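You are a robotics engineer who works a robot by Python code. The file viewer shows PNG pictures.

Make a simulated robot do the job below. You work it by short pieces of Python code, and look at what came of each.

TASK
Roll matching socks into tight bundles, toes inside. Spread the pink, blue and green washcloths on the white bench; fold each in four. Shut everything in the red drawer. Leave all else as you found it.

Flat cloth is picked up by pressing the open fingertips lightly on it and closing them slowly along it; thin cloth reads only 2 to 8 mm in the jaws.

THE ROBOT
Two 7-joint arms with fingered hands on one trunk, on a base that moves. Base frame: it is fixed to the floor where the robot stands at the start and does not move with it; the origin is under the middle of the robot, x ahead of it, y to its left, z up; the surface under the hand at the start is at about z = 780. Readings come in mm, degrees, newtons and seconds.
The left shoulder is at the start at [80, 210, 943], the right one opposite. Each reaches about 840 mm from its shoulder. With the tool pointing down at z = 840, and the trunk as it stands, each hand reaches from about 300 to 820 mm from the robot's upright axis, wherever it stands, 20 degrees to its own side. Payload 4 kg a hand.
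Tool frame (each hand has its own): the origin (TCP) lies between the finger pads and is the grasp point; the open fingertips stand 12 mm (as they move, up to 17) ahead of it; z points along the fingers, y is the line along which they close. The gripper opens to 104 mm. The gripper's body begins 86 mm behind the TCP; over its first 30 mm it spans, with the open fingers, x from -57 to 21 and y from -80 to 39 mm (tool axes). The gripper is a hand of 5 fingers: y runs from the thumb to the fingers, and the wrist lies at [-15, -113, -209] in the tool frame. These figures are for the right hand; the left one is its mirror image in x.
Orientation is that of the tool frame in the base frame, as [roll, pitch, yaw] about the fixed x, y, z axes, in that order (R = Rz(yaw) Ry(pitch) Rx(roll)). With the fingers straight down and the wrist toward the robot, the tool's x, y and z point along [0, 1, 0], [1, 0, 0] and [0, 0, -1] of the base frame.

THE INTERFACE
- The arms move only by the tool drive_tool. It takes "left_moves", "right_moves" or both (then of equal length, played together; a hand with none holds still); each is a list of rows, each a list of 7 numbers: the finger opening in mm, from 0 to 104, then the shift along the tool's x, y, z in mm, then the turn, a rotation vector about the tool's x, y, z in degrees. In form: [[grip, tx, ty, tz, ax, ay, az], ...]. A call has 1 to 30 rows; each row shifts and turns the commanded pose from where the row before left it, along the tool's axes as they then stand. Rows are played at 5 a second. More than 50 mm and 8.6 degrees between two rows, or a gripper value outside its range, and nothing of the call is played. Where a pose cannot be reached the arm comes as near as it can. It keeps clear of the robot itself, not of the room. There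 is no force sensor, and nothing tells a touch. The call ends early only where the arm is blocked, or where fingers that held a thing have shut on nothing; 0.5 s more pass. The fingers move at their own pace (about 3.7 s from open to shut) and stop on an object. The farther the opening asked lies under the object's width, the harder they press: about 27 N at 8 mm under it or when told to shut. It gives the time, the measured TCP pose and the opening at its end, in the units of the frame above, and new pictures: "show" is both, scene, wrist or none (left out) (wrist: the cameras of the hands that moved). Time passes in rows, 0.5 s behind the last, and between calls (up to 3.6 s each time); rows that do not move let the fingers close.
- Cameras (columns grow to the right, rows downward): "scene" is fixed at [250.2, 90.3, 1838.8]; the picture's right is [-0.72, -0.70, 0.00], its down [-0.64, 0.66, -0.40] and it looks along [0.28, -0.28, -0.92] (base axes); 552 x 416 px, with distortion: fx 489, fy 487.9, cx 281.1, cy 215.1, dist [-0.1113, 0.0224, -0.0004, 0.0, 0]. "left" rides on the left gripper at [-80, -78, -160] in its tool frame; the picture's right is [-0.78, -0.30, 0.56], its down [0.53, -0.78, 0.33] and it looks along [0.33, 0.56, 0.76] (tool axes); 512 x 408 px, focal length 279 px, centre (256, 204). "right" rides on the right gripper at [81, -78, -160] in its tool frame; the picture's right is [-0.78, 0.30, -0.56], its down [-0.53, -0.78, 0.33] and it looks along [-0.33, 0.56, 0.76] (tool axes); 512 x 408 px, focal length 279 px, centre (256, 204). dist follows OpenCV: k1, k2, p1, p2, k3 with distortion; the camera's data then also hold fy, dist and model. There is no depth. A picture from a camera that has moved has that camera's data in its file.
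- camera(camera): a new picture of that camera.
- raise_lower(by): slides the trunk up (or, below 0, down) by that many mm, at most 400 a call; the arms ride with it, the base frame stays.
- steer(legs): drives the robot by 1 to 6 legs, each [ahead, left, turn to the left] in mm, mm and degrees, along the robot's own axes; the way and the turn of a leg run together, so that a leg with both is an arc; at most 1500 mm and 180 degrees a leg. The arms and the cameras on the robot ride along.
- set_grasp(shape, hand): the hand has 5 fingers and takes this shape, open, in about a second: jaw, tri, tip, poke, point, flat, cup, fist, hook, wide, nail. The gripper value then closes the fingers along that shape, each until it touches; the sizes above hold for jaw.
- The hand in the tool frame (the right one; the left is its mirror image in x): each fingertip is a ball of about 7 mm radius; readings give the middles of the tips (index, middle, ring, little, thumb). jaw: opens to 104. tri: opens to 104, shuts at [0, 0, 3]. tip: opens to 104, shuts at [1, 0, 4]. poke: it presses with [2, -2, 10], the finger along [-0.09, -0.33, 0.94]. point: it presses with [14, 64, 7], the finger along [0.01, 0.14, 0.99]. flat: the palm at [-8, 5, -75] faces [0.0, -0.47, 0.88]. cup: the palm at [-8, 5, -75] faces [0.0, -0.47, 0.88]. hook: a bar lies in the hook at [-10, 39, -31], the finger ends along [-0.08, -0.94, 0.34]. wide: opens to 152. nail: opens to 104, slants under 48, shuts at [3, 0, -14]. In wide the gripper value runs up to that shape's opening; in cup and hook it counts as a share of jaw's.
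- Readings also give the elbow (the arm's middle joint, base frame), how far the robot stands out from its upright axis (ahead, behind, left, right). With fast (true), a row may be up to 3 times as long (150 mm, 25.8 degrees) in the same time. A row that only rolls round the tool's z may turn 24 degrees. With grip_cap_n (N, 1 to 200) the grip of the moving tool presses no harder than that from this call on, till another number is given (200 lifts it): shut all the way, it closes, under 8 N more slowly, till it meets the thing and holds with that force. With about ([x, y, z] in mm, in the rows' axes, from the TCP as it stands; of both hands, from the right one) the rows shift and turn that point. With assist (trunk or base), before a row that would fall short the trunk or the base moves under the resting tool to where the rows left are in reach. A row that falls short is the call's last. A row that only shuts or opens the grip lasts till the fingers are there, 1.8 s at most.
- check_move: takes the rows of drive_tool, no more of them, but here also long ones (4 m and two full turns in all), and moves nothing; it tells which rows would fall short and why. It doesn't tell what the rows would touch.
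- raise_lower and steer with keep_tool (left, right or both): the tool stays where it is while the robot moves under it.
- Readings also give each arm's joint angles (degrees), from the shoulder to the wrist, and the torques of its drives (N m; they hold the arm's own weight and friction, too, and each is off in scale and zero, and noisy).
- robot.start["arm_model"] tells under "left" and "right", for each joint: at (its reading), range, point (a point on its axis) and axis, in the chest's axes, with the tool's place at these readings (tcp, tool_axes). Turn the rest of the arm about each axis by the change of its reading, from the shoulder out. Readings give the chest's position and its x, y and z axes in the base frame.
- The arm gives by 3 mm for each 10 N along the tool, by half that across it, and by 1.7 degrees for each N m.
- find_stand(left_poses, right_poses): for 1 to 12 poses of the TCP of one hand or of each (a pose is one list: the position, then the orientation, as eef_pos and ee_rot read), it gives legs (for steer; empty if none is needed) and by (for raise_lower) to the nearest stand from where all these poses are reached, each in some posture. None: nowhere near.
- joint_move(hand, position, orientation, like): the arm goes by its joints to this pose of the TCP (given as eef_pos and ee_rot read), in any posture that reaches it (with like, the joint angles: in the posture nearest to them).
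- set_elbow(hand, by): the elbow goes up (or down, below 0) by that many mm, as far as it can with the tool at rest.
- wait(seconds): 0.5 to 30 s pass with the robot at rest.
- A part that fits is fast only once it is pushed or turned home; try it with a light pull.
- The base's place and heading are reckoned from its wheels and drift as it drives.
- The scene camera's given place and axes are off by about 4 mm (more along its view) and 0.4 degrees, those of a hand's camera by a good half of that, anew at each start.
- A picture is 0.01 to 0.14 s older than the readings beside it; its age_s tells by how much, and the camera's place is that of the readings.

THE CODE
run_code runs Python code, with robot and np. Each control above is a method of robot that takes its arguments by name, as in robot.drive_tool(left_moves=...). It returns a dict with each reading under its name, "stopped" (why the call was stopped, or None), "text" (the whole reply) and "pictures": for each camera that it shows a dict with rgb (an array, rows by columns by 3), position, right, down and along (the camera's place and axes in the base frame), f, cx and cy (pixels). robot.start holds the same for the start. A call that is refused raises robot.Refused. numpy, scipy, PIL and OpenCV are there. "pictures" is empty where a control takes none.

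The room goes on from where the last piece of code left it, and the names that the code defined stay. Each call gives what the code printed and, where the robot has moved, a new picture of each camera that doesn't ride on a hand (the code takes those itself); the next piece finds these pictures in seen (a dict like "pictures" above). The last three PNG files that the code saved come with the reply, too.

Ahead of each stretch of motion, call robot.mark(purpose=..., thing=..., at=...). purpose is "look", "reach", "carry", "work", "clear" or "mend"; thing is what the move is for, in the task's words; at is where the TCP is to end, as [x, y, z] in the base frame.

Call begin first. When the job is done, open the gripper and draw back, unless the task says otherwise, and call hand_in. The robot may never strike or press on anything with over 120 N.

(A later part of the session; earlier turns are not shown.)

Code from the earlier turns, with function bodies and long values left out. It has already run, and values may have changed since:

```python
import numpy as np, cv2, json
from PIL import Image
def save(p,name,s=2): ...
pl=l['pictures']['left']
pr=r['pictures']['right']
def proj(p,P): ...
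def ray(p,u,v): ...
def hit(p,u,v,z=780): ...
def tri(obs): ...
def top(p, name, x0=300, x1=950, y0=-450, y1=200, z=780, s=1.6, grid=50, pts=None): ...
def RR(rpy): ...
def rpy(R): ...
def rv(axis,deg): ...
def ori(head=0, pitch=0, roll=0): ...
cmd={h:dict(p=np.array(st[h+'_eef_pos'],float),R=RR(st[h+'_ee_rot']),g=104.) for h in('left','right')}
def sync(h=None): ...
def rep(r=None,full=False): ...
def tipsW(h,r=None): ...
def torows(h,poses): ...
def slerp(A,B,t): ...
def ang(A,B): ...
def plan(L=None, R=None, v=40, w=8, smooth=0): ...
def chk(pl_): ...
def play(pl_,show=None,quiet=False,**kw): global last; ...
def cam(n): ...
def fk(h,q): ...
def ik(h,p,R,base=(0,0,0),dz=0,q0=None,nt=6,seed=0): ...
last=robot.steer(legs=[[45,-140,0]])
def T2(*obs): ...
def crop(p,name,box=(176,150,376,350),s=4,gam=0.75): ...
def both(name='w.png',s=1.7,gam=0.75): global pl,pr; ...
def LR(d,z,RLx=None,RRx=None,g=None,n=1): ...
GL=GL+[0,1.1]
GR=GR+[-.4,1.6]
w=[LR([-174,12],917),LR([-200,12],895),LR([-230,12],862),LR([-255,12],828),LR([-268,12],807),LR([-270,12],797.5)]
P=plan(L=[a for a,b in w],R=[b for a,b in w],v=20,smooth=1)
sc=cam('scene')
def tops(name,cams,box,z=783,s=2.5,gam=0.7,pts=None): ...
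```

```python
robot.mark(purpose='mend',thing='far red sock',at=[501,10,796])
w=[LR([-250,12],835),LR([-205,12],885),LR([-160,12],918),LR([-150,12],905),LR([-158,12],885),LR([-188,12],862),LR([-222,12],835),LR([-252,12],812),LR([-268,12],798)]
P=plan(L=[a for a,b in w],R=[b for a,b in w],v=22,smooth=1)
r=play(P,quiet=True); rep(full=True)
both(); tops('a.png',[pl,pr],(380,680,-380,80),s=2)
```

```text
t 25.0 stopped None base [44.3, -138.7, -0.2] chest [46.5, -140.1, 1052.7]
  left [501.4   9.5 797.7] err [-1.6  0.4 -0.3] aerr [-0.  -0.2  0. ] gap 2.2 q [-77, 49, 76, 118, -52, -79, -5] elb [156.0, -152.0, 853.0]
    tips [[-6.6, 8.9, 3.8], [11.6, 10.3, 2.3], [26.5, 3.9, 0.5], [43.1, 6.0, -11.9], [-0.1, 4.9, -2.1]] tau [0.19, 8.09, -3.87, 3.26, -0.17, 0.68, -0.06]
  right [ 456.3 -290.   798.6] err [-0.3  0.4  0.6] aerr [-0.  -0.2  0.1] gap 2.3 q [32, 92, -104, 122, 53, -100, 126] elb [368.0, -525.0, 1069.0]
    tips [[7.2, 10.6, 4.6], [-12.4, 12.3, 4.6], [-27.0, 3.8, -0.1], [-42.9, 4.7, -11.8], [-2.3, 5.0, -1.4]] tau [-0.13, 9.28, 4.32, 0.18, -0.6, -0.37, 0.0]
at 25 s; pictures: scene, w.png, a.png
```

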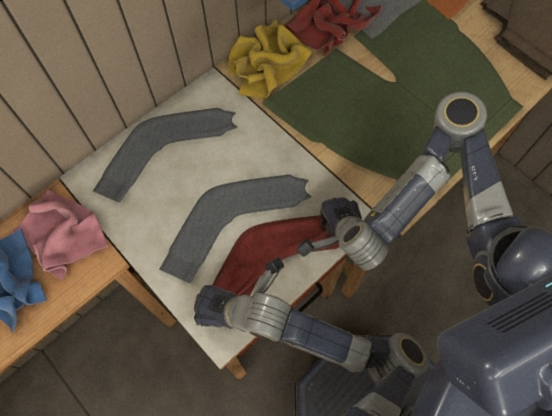

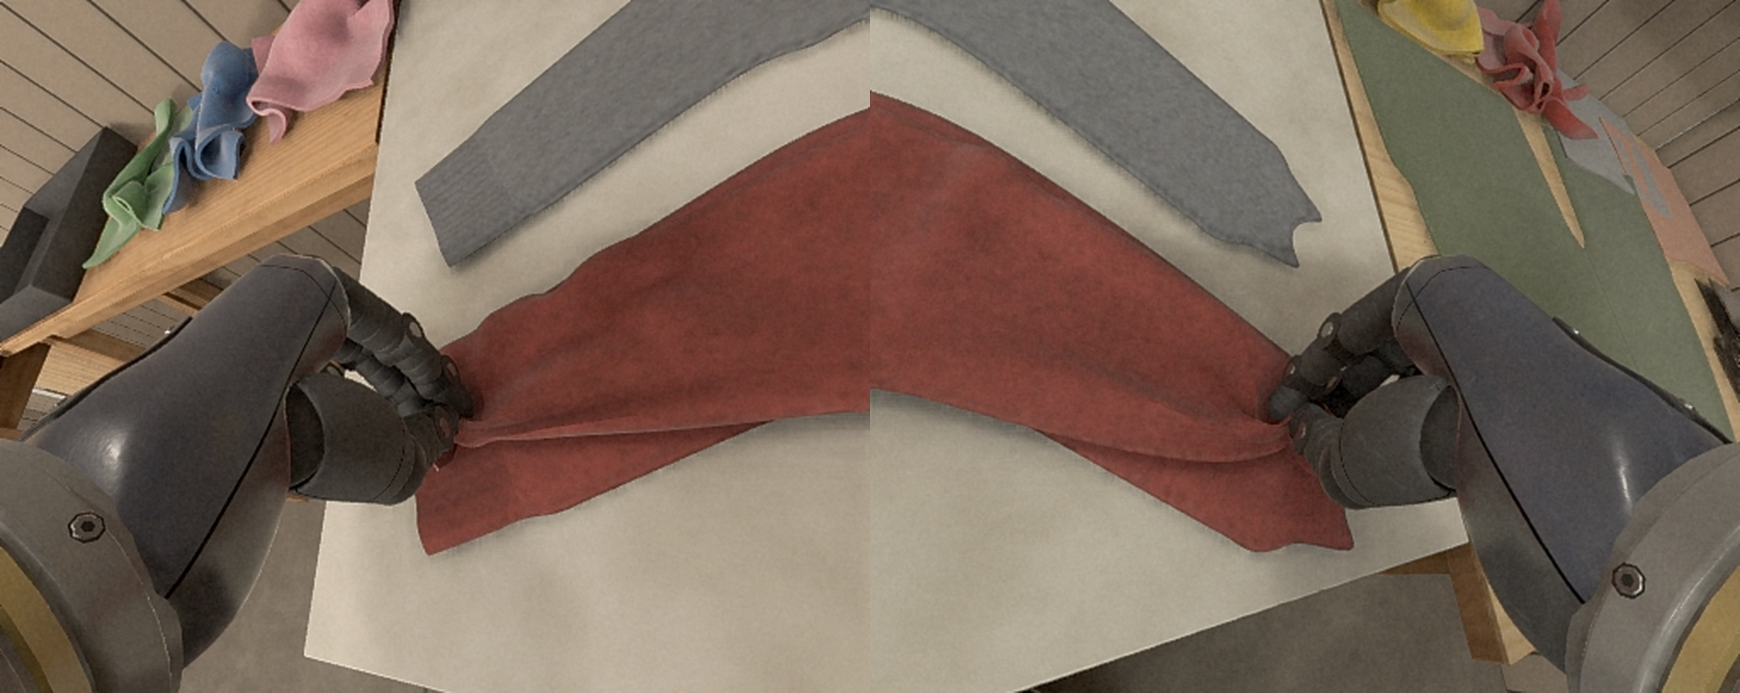

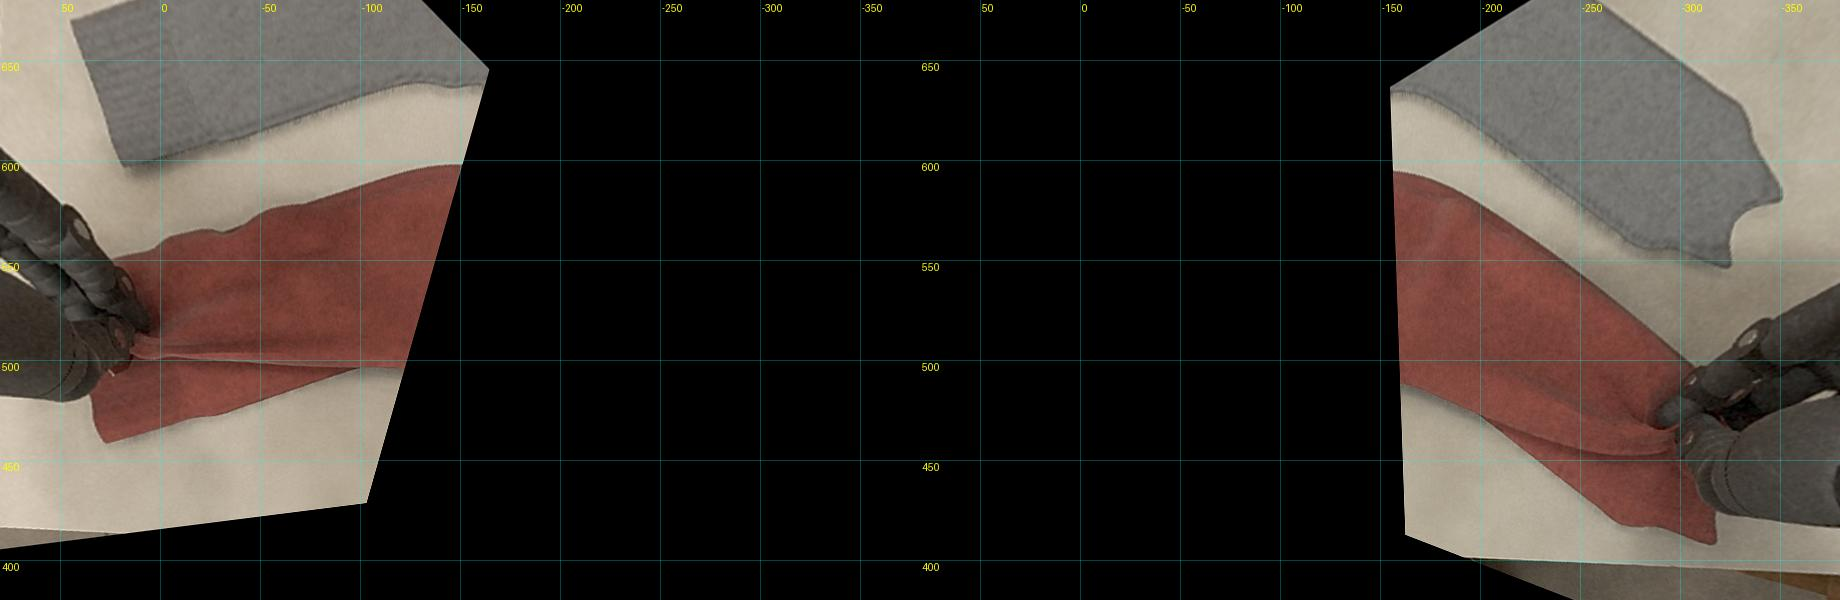

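```python
robot.mark(purpose='clear',thing='far red sock',at=[492,6,830])
def hd(a): return np.array([np.cos(np.radians(a)),np.sin(np.radians(a)),0])
pL=cmd['left']['p'].copy(); pR=cmd['right']['p'].copy(); pL[2]=pR[2]=795.5
P=plan(L=[(pL,None,6,1),(pL-11*hd(21),None,42,8),(None,None,42,1),(pL-11*hd(21)+[0,0,45],None,42,2)],
       R=[(pR,None,6,1),(pR-11*hd(-35),None,42,8),(None,None,42,1),(pR-11*hd(-35)+[0,0,45],None,42,2)])
r=play(P,quiet=True); rep(full=True)
both(); tops('a.png',[pl,pr],(380,680,-380,80),s=2)
```

```text
t 27.9 stopped None base [44.3, -138.7, -0.2] chest [46.9, -140.3, 1051.6]
  left [491.7   6.1 839.1] err [-1.   0.9 -1.4] aerr [ 0. -0.  0.] gap 42.8 q [-75, 55, 69, 120, -59, -85, -9] elb [171.0, -167.0, 874.0]
    tips [[-6.5, 27.3, 4.3], [10.7, 28.2, 3.7], [27.5, 28.0, -0.2], [42.5, 29.6, -12.4], [0.0, -29.2, 3.7]] tau [-0.36, 8.72, -3.73, 2.57, 0.14, 0.87, 0.0]
  right [ 446.8 -283.7  840.1] err [-0.8  0.4 -0.4] aerr [-0.1 -0.1  0.1] gap 41.0 q [31, 104, -99, 124, 66, -99, 128] elb [365.0, -514.0, 1126.0]
    tips [[5.6, 27.9, 3.9], [-10.6, 28.1, 3.9], [-26.9, 29.8, -0.1], [-42.4, 31.1, -12.3], [0.6, -28.7, 3.0]] tau [0.54, 9.35, 4.57, -0.53, -0.81, -0.43, 0.04]
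at 28 s; pictures: scene, w.png, a.png
```

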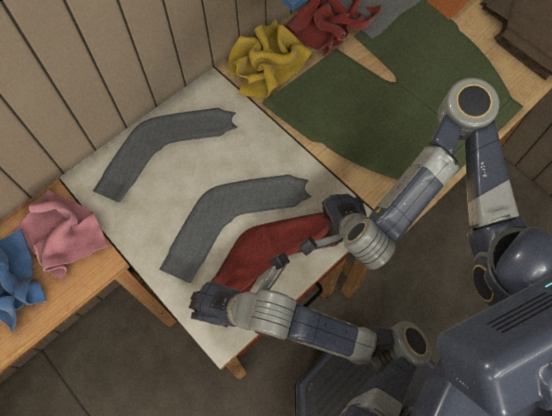

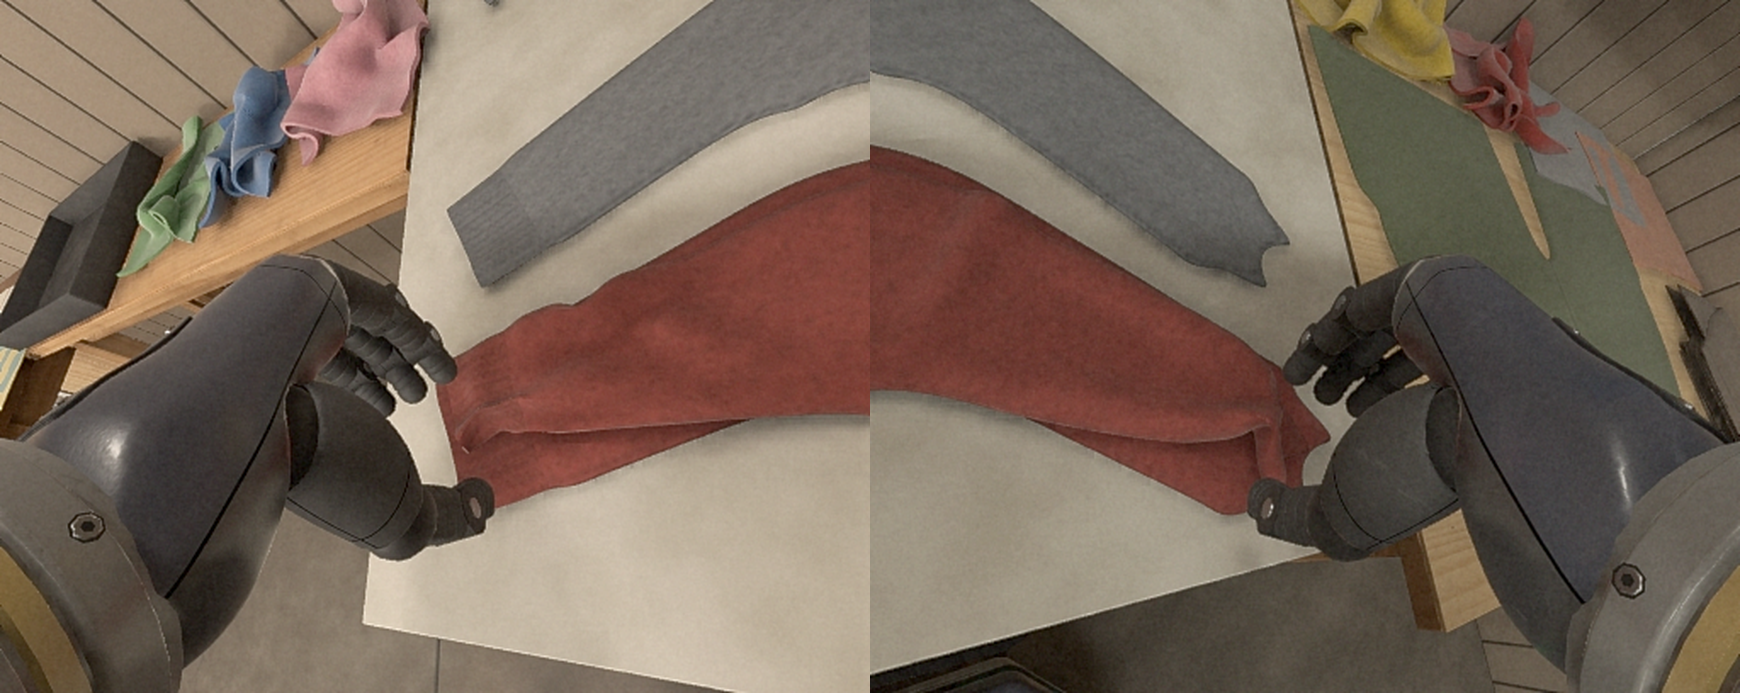

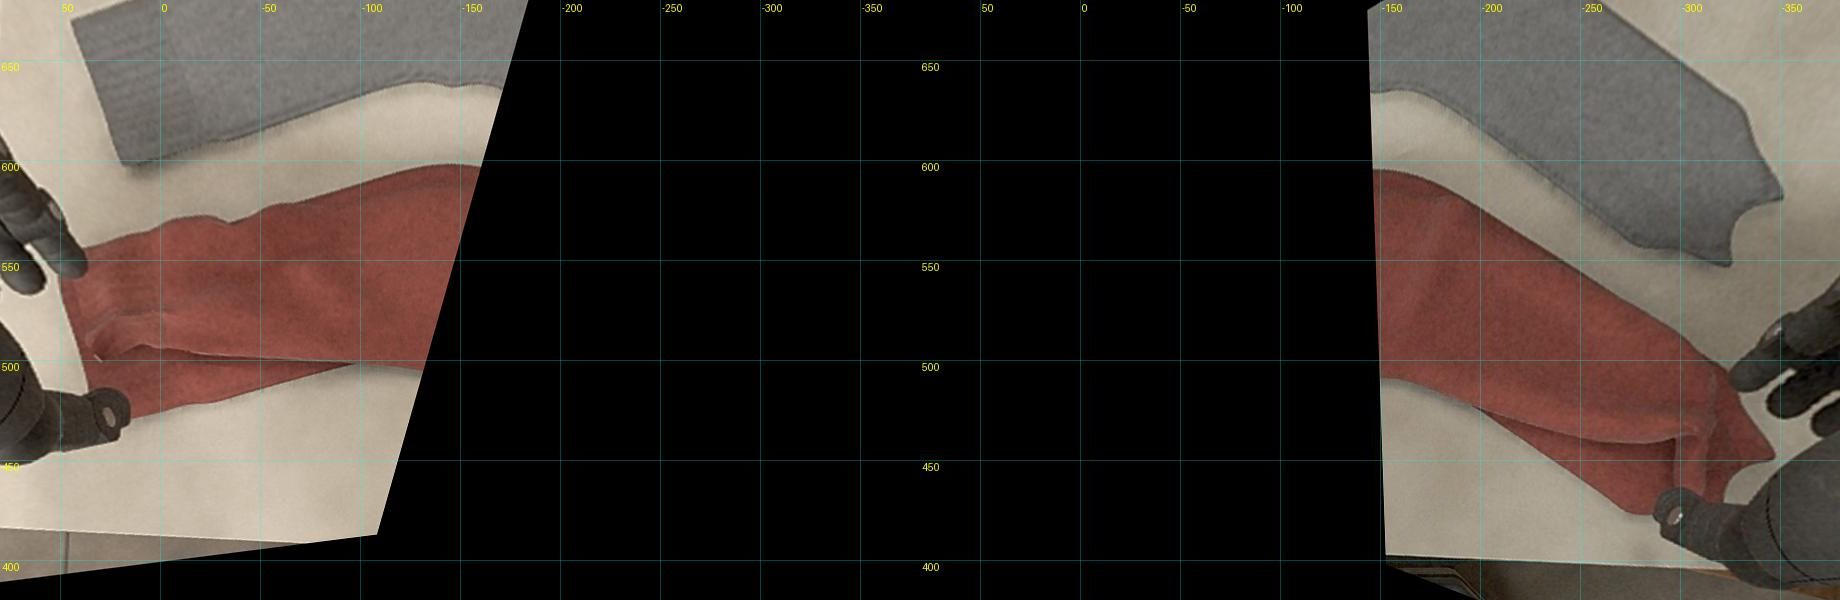

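```python
crop(pr,'b.png',(90,170,310,340),5,0.6); crop(pl,'a.png',(220,150,440,320),5,0.6)
```

```text
at 28 s; pictures: b.png, a.png
```

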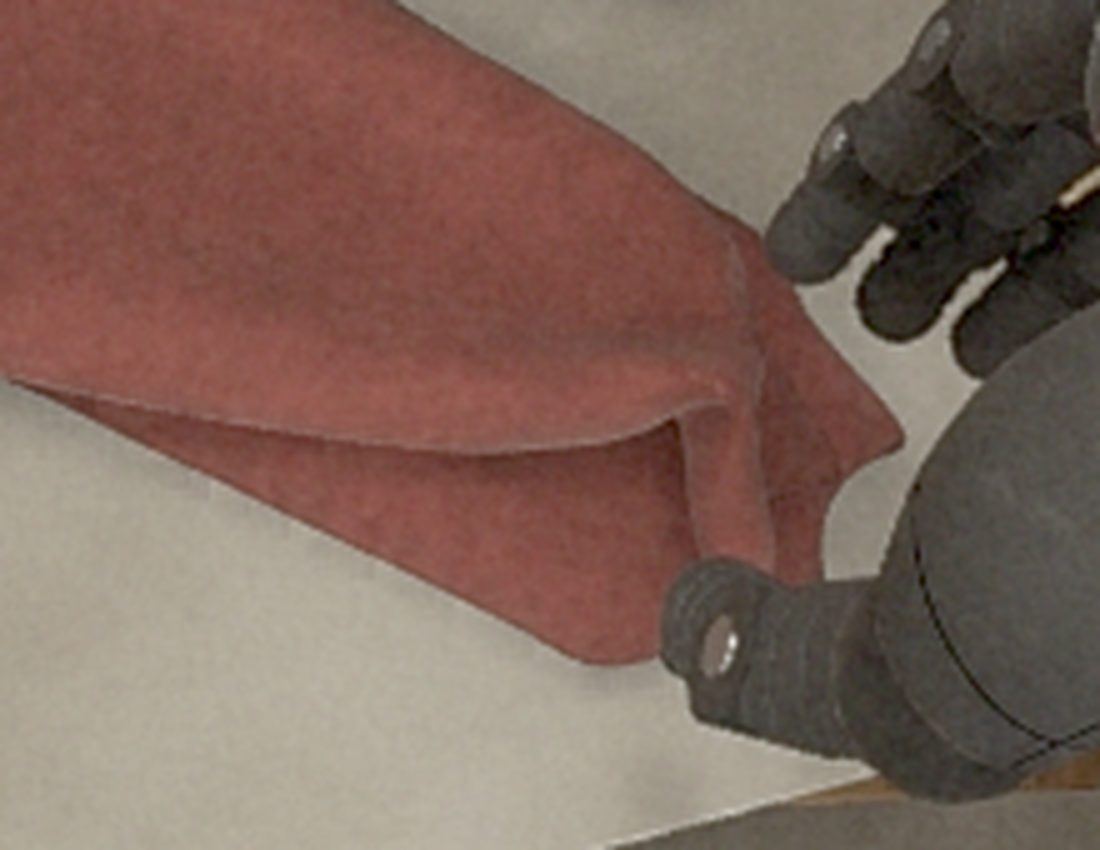

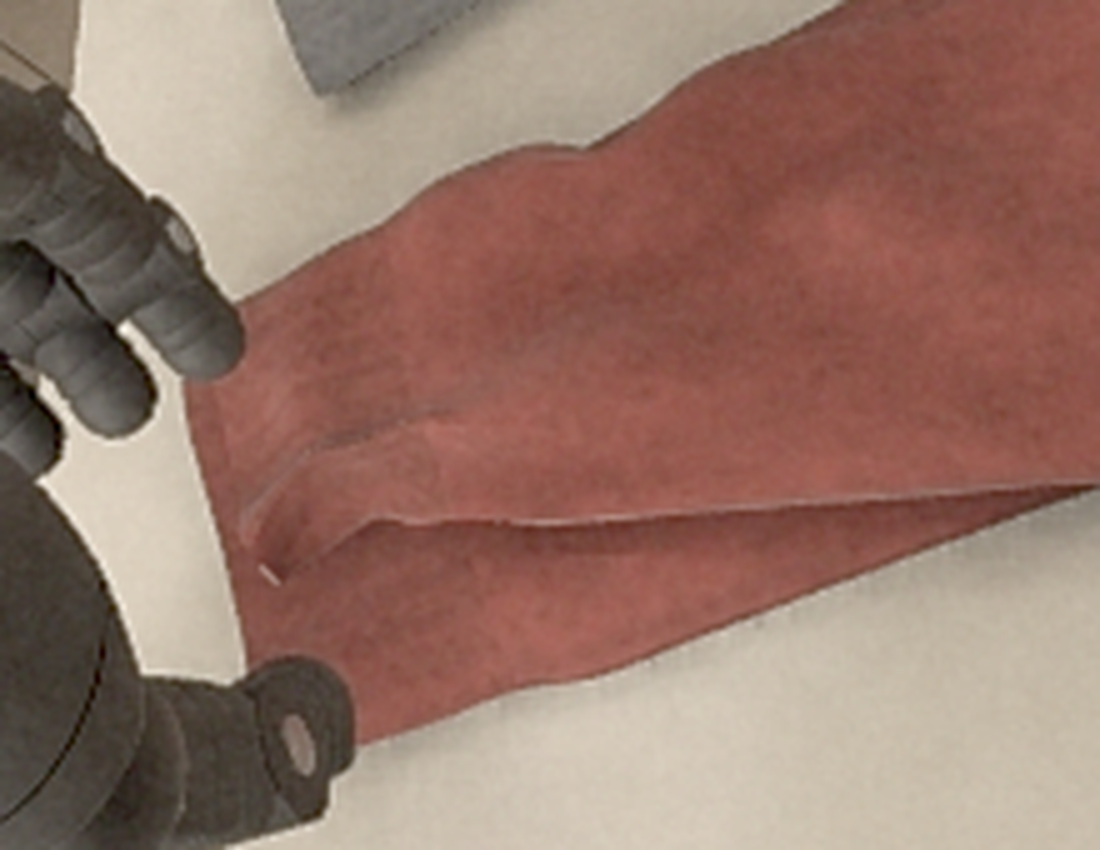

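```python
B=(44.3,-138.7,0); DZ=110
N=np.array([440,-326,0.]); HF=54.5; u=hd(HF); nf=hd(HF-90)  # nf: toward the far (outer) side
c=N+28.5*u+6*nf
for pit,ds,z in [(5,0,793),(-50,60,810),(45,30,805)]:
    print(pit,ik('right',c+ds*u+[0,0,z],ori(HF,pit),B,DZ,nt=1))
for pit,p in [(45,(540,-100,810)),(-50,(520,-30,820))]:
    print(pit,ik('right',p,ori(107,pit),B,DZ,nt=1))
print(ik('left',(530,-30,875),ori(-80,25),B,DZ,nt=1))
P=plan(L=[([530,-30,875],ori(-80,25),42)],R=[(c+[0,0,825],ori(HF,5),33)])
chk(P)
```

```text
5 (np.float64(0.0), [58, 117, -128, 115, -18, 10, 113], [250.0, -579.0, 1201.0])
-50 (np.float64(0.0), [16, 94, -100, 72, 97, -95, 1], [407.0, -450.0, 1078.0])
45 (np.float64(18.3), [62, 99, -147, 112, -100, -48, 172], [255.0, -612.0, 1118.0])
45 (np.float64(0.0), [22, 70, -94, 50, -18, 76, 76], [378.0, -474.0, 953.0])
-50 (np.float64(0.0), [-29, 89, -92, 35, 83, -98, -43], [397.0, -221.0, 1052.0])
(np.float64(0.0), [16, 40, -4, 89, 71, -108, -54], [296.0, 122.0, 811.0])
every row is in reach
left fingertips at the last pose, as now bent (base frame): [[527.0, -57.0, 882.0], [544.0, -54.0, 882.0], [560.0, -50.0, 886.0], [575.0, -44.0, 898.0], [524.0, -5.0, 859.0]]
right fingertips at the last pose, as now bent (base frame): [[472.0, -279.0, 824.0], [486.0, -289.0, 824.0], [499.0, -298.0, 828.0], [513.0, -306.0, 840.0], [444.0, -329.0, 820.0]]
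at 28 s; pictures: scene
```

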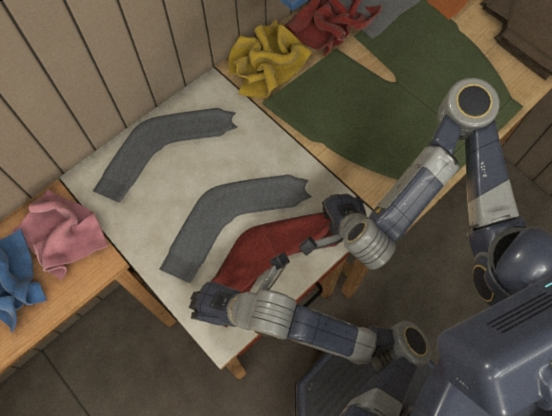

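```python
robot.mark(purpose='reach',thing='red socks, toes',at=(c+[0,0,825]).tolist())
P=plan(L=[([530,-20,885],ori(-75,22),42)],R=[(c+[0,0,825],ori(HF,5),33)])
r=play(P,quiet=True); rep(full=True)
both(); tops('a.png',[pl,pr],(380,640,-400,-100),s=3,pts=list(tipsW('right')))
```

```text
t 31.1 stopped None base [44.3, -138.7, -0.2] chest [47.3, -140.6, 1051.9]
  left [529.6 -20.2 884.1] err [-0.4 -0.2 -0.9] aerr [ 0.  -0.4  0.1] gap 42.7 q [-31, 104, 106, 94, -60, -115, -131] elb [365.0, -94.0, 1128.0]
    tips [[-6.5, 27.3, 4.3], [10.7, 28.2, 3.7], [27.5, 28.0, -0.2], [42.5, 29.6, -12.4], [0.0, -29.2, 3.7]] tau [-0.87, 12.28, -4.17, -0.18, 0.63, -0.85, 0.05]
  right [ 460.8 -306.3  824.9] err [-0.6 -0.  -0.1] aerr [-0.2  0.1 -0.1] gap 32.2 q [72, 97, -101, 117, 103, -36, -17] elb [198.0, -638.0, 1092.0]
    tips [[6.1, 23.9, 3.9], [-11.5, 23.8, 3.8], [-26.8, 24.2, 0.0], [-41.8, 25.5, -12.2], [0.4, -25.3, 2.6]] tau [-0.39, 8.6, 5.7, 0.22, 0.06, 0.6, 0.11]
at 31 s; pictures: scene, w.png, a.png
```

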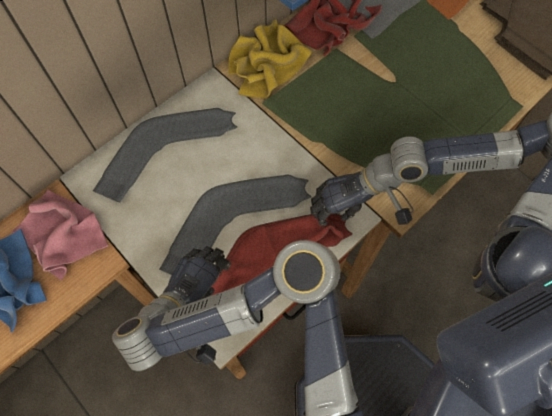

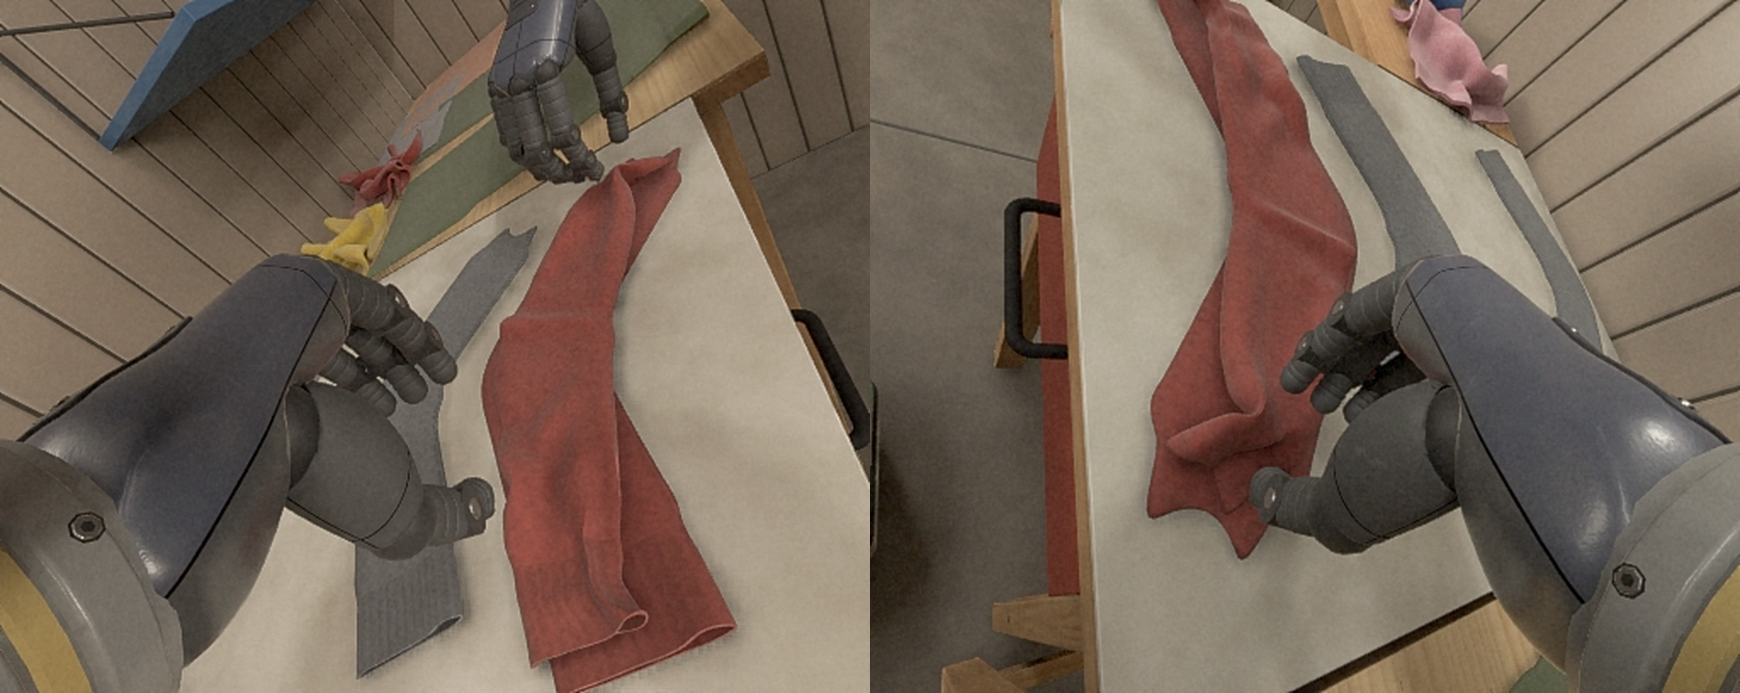

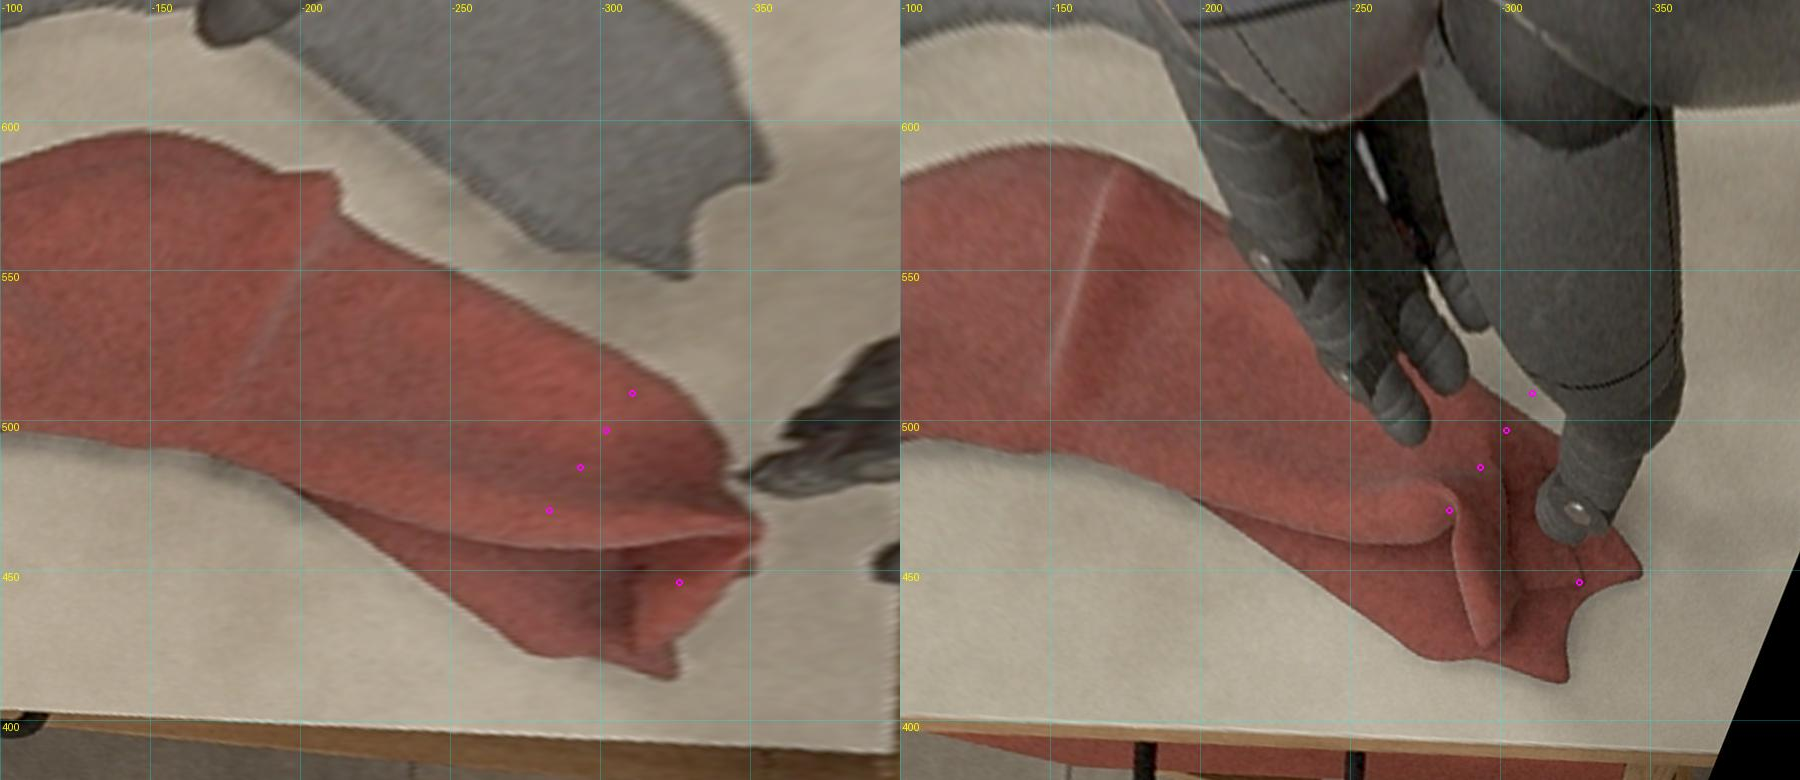

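```python
robot.mark(purpose='reach',thing='red socks, toes',at=(c+[0,0,792]).tolist())
c=N+29*u+3*nf
P=plan(R=[(c+[0,0,800],ori(HF,4),36,2),(c+[0,0,791.5],None,36,2)])
r=play(P,quiet=True); rep(full=True); print(tipsW('right'))
P=plan(R=[(None,None,0,9),(None,None,0,1)])
r=play(P,quiet=True); rep(full=True); print(tipsW('right'))
def look(name='w.png',gam=0.65,lc=None):
    # right camera around the fingers, left camera around the right TCP
    global pl,pr
    pl=cam('left'); pr=cam('right')
    a=crop(pr,None,(100,110,340,350),3.6,gam)
    uu,vv=proj(pl,lc if lc is not None else np.array(last['right_eef_pos'])); 
    uu=int(np.clip(uu,80,432)); vv=int(np.clip(vv,80,328))
    b=crop(pl,None,(uu-80,vv-80,uu+80,vv+80),5.4,gam)
    im=Image.new('RGB',(a.width+b.width,a.height)); im.paste(b,(0,0)); im.paste(a,(b.width,0)); im.save(name)
look()
```

```text
t 32.2 stopped None base [44.3, -138.7, -0.2] chest [46.0, -140.2, 1055.5]
  left [528.1 -19.9 884.8] err [-1.9  0.1 -0.2] aerr [ 0.1 -0.3  0.1] gap 42.7 q [-31, 103, 107, 94, -60, -115, -131] elb [365.0, -94.0, 1129.0]
    tips [[-6.5, 27.3, 4.3], [10.7, 28.2, 3.7], [27.5, 28.0, -0.2], [42.5, 29.6, -12.4], [0.0, -29.2, 3.7]] tau [0.25, 12.34, -3.47, -0.78, 0.84, -0.65, 0.02]
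  right [ 458.6 -303.3  795.1] err [-0.7  0.8  3.6] aerr [-0.1  0.1 -0.1] gap 35.0 q [70, 94, -107, 116, 96, -32, -14] elb [211.0, -636.0, 1085.0]
    tips [[6.2, 24.8, 3.7], [-11.2, 24.5, 4.1], [-26.2, 25.2, -0.1], [-42.9, 26.9, -11.8], [-0.2, -25.8, 3.0]] tau [-0.85, 8.01, 2.16, 0.24, -0.13, 0.06, 0.09]
[[ 468.1 -279.4  793.1]
 [ 482.1 -289.7  792.7]
 [ 494.5 -298.1  796.9]
 [ 508.6 -307.1  808.7]
 [ 443.9 -324.2  790.4]]
t 35.9 stopped None base [44.3, -138.7, -0.2] chest [46.7, -140.1, 1055.3]
  left [528.7 -19.8 884. ] err [-1.3  0.2 -1. ] aerr [ 0.1 -0.3  0.2] gap 42.7 q [-31, 103, 107, 94, -60, -115, -131] elb [365.0, -94.0, 1128.0]
    tips [[-6.5, 27.3, 4.3], [10.7, 28.2, 3.7], [27.5, 28.0, -0.2], [42.5, 29.6, -12.4], [0.0, -29.2, 3.7]] tau [-0.37, 12.78, -3.61, -0.5, 0.79, -0.74, -0.01]
  right [ 459.  -302.5  793.8] err [-0.3  1.6  2.3] aerr [ 0.2 -0.2 -0.1] gap 7.2 q [70, 94, -107, 116, 96, -32, -15] elb [210.0, -636.0, 1083.0]
    tips [[5.6, 13.5, 4.4], [-11.3, 9.8, 3.6], [-28.6, 7.1, 0.0], [-43.1, 8.8, -11.7], [0.5, -1.2, -0.7]] tau [0.02, 8.35, 3.16, 0.32, -0.09, -0.01, -0.02]
[[ 462.5 -288.   790.4]
 [ 474.  -300.9  790.9]
 [ 486.4 -313.4  794.3]
 [ 498.6 -321.2  806.1]
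 [ 457.9 -303.2  794.4]]
at 36 s; pictures: scene, w.png
```

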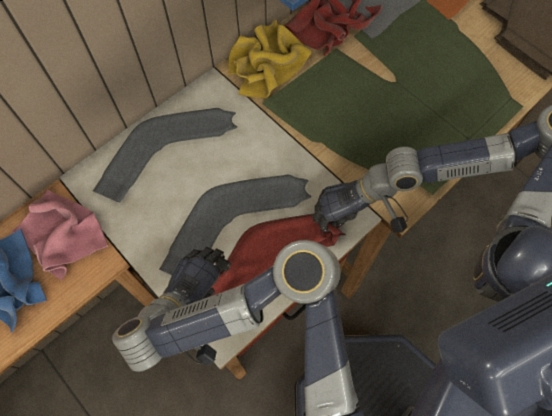

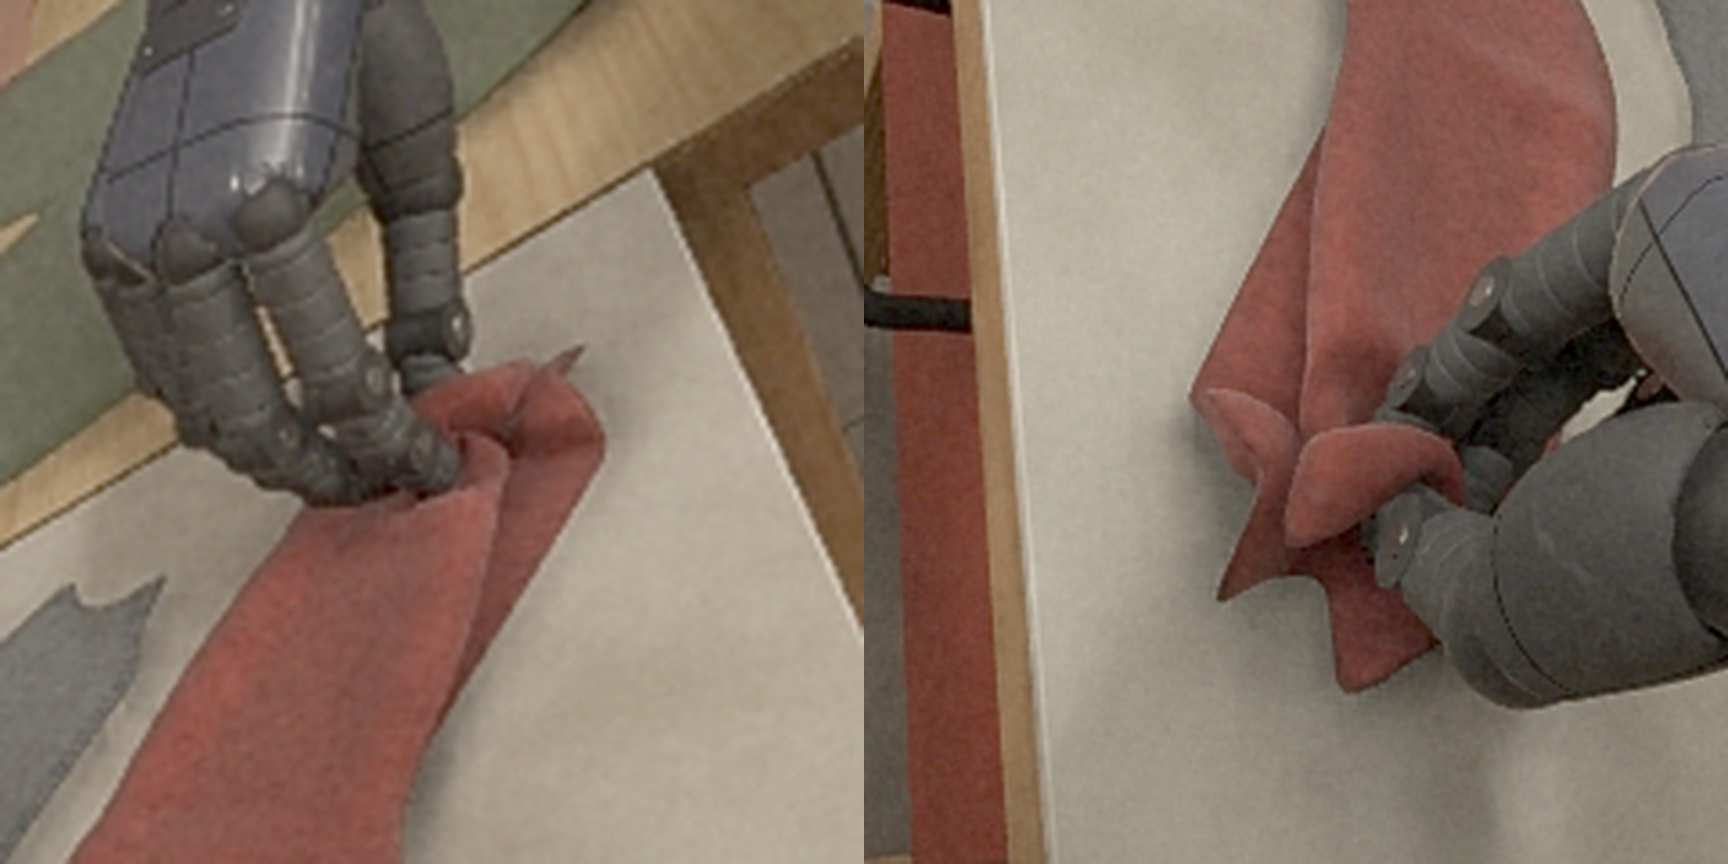

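```python
pt=dict(position=np.array([81,-78,-160.]),right=np.array([-0.775,0.2975,-0.5574]),down=np.array([-0.5354,-0.7775,0.3298]),along=np.array([-0.3352,0.554,0.7619]),f=279.3,cx=256,cy=204)
def onx(u,v,x):
    d=ray(pt,u,v); return np.round(pt['position']+d*(x-81)/d[0],0)
print('shut: PIP',onx(271.1,190.6,17),'DIP',onx(251.1,215,15),'thumb IP',onx(249.4,260,11))
print('40: PIP',onx(277.5,178,17),'DIP',onx(257,199.5,15),'thumb IP',onx(234,298.5,11))
print('104: PIP',onx(281,174,17),'DIP',onx(265.5,180.5,15),'thumb IP',onx(224,326,11))
Rt=RR(last['right_ee_rot']); p0=np.array(last['right_eef_pos'])
uu,vv=proj(pl,p0); uu=int(np.clip(uu,80,432)); vv=int(np.clip(vv,80,328))
def Lc(a,b): return (uu-80+a/5.4,vv-80+b/5.4)
def Rc(a,b): return (100+(a-864)/3.6,110+b/3.6)
for n,a,b in [('PIP',(375,378),(1480,290)),('DIP',(421,452),(1408,378)),('thIP',(457,325),(1402,540))]:
    X,e=tri([(pl,*Lc(*a)),(pr,*Rc(*b))]); print(n,Rt.T@(X-p0),e)
print('tips px',[proj(pt,np.array(t)) for t in last['right_fingertips']])
```

```text
shut: PIP [ 17.  33. -30.] DIP [15. 22. -9.] thumb IP [ 11. -13. -21.]
40: PIP [ 17.  42. -32.] DIP [15. 36. -9.] thumb IP [ 11. -37. -19.]
104: PIP [ 17.  44. -35.] DIP [ 15.  53. -11.] thumb IP [ 11. -52. -19.]
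PIP [ 18.   29.2 -34.8] [[0.8, 0.1], [1.7, -0.1]]
DIP [14.  22.4 -9. ] [[0.5, 0.1], [0.9, -0.0]]
thIP [  9.8 -12.8 -21. ] [[0.4, 0.0], [1.0, -0.0]]
tips px [array([247.7, 236.5]), array([264.8, 252. ]), array([284.6, 265.5]), array([310.2, 270. ]), array([250.8, 256.6])]
at 36 s; pictures: none, as the robot has not moved
```

```python
def F(s,z,lat=3): return N+s*u+lat*nf+[0,0,z]
robot.mark(purpose='work',thing='red socks, first turn of the roll',at=F(84,810).tolist())
P=plan(R=[(F(31,803),ori(HF,0),0),(F(38,814),ori(HF,-8),0),(F(48,822),ori(HF,-16),0),(F(60,825),ori(HF,-24),0)])
r=play(P,quiet=True); rep(full=True)
look()
```

```text
t 37.8 stopped None base [44.3, -138.7, -0.2] chest [47.8, -139.6, 1052.3]
  left [529.  -19.3 883.8] err [-1.   0.7 -1.2] aerr [-0.  -0.2  0.2] gap 42.7 q [-31, 103, 106, 94, -60, -115, -131] elb [364.0, -95.0, 1127.0]
    tips [[-6.5, 27.3, 4.3], [10.7, 28.2, 3.7], [27.5, 28.0, -0.2], [42.5, 29.6, -12.4], [0.0, -29.2, 3.7]] tau [-0.58, 13.0, -3.98, -0.32, 0.75, -0.86, -0.04]
  right [ 475.9 -277.9  824.9] err [-1.4  1.  -0.1] aerr [-0.1  0.1 -0.1] gap 3.4 q [42, 102, -98, 100, 100, -67, 3] elb [330.0, -559.0, 1120.0]
    tips [[4.1, 13.2, 4.9], [-11.0, 8.7, 2.7], [-28.4, 3.7, 1.4], [-43.2, 6.1, -12.0], [-0.7, -1.4, 0.6]] tau [0.36, 10.61, 6.69, -0.32, -0.08, 0.32, 0.08]
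at 38 s; pictures: scene, w.png
```

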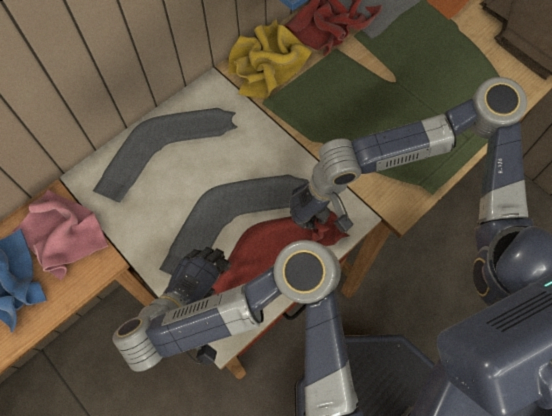

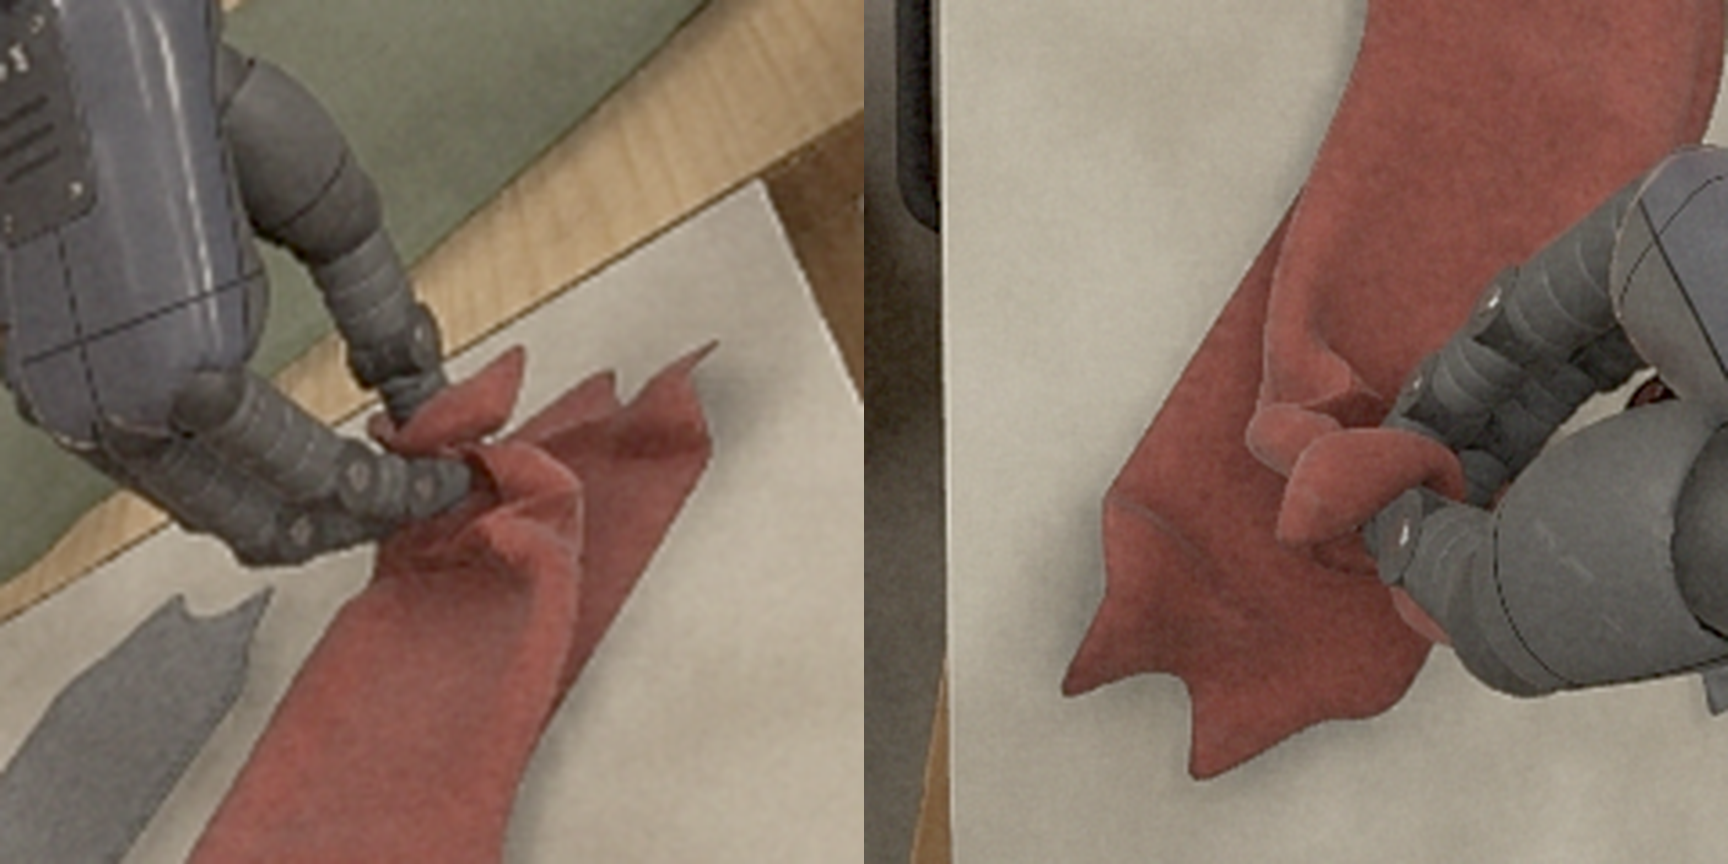

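```python
P=plan(R=[(F(69,820),ori(HF,-32),0),(F(74,811),ori(HF,-40),0),(F(75,809),ori(HF,-43),8),(F(77,813),None,24,3),(F(88,832),ori(HF,-35),30),(F(70,850),ori(HF,-12),40),(F(20,845),ori(HF,15),44)])
r=play(P,quiet=True); rep(full=True)
look(lc=F(40,790))
```

```text
t 41.2 stopped None base [44.3, -138.7, -0.2] chest [46.8, -140.6, 1052.1]
  left [528.8 -20.  883.9] err [-1.2  0.  -1.1] aerr [ 0.1 -0.2  0.2] gap 42.7 q [-31, 103, 106, 94, -60, -115, -131] elb [365.0, -94.0, 1127.0]
    tips [[-6.5, 27.3, 4.3], [10.7, 28.2, 3.7], [27.5, 28.0, -0.2], [42.5, 29.6, -12.4], [0.0, -29.2, 3.7]] tau [-0.11, 12.6, -3.65, -0.73, 0.78, -0.64, 0.01]
  right [ 452.9 -310.7  845.1] err [-1.2  0.8  0.1] aerr [ 0.1 -0.4 -0.1] gap 43.0 q [84, 79, -92, 120, 100, -44, -26] elb [137.1, -645.0, 996.0]
    tips [[5.7, 28.7, 3.1], [-10.8, 29.3, 3.5], [-27.8, 28.9, -0.1], [-42.4, 31.2, -11.8], [-0.1, -29.1, 3.2]] tau [-0.33, 7.89, 5.4, 1.18, 0.25, 0.72, 0.12]
at 41 s; pictures: scene, w.png
```

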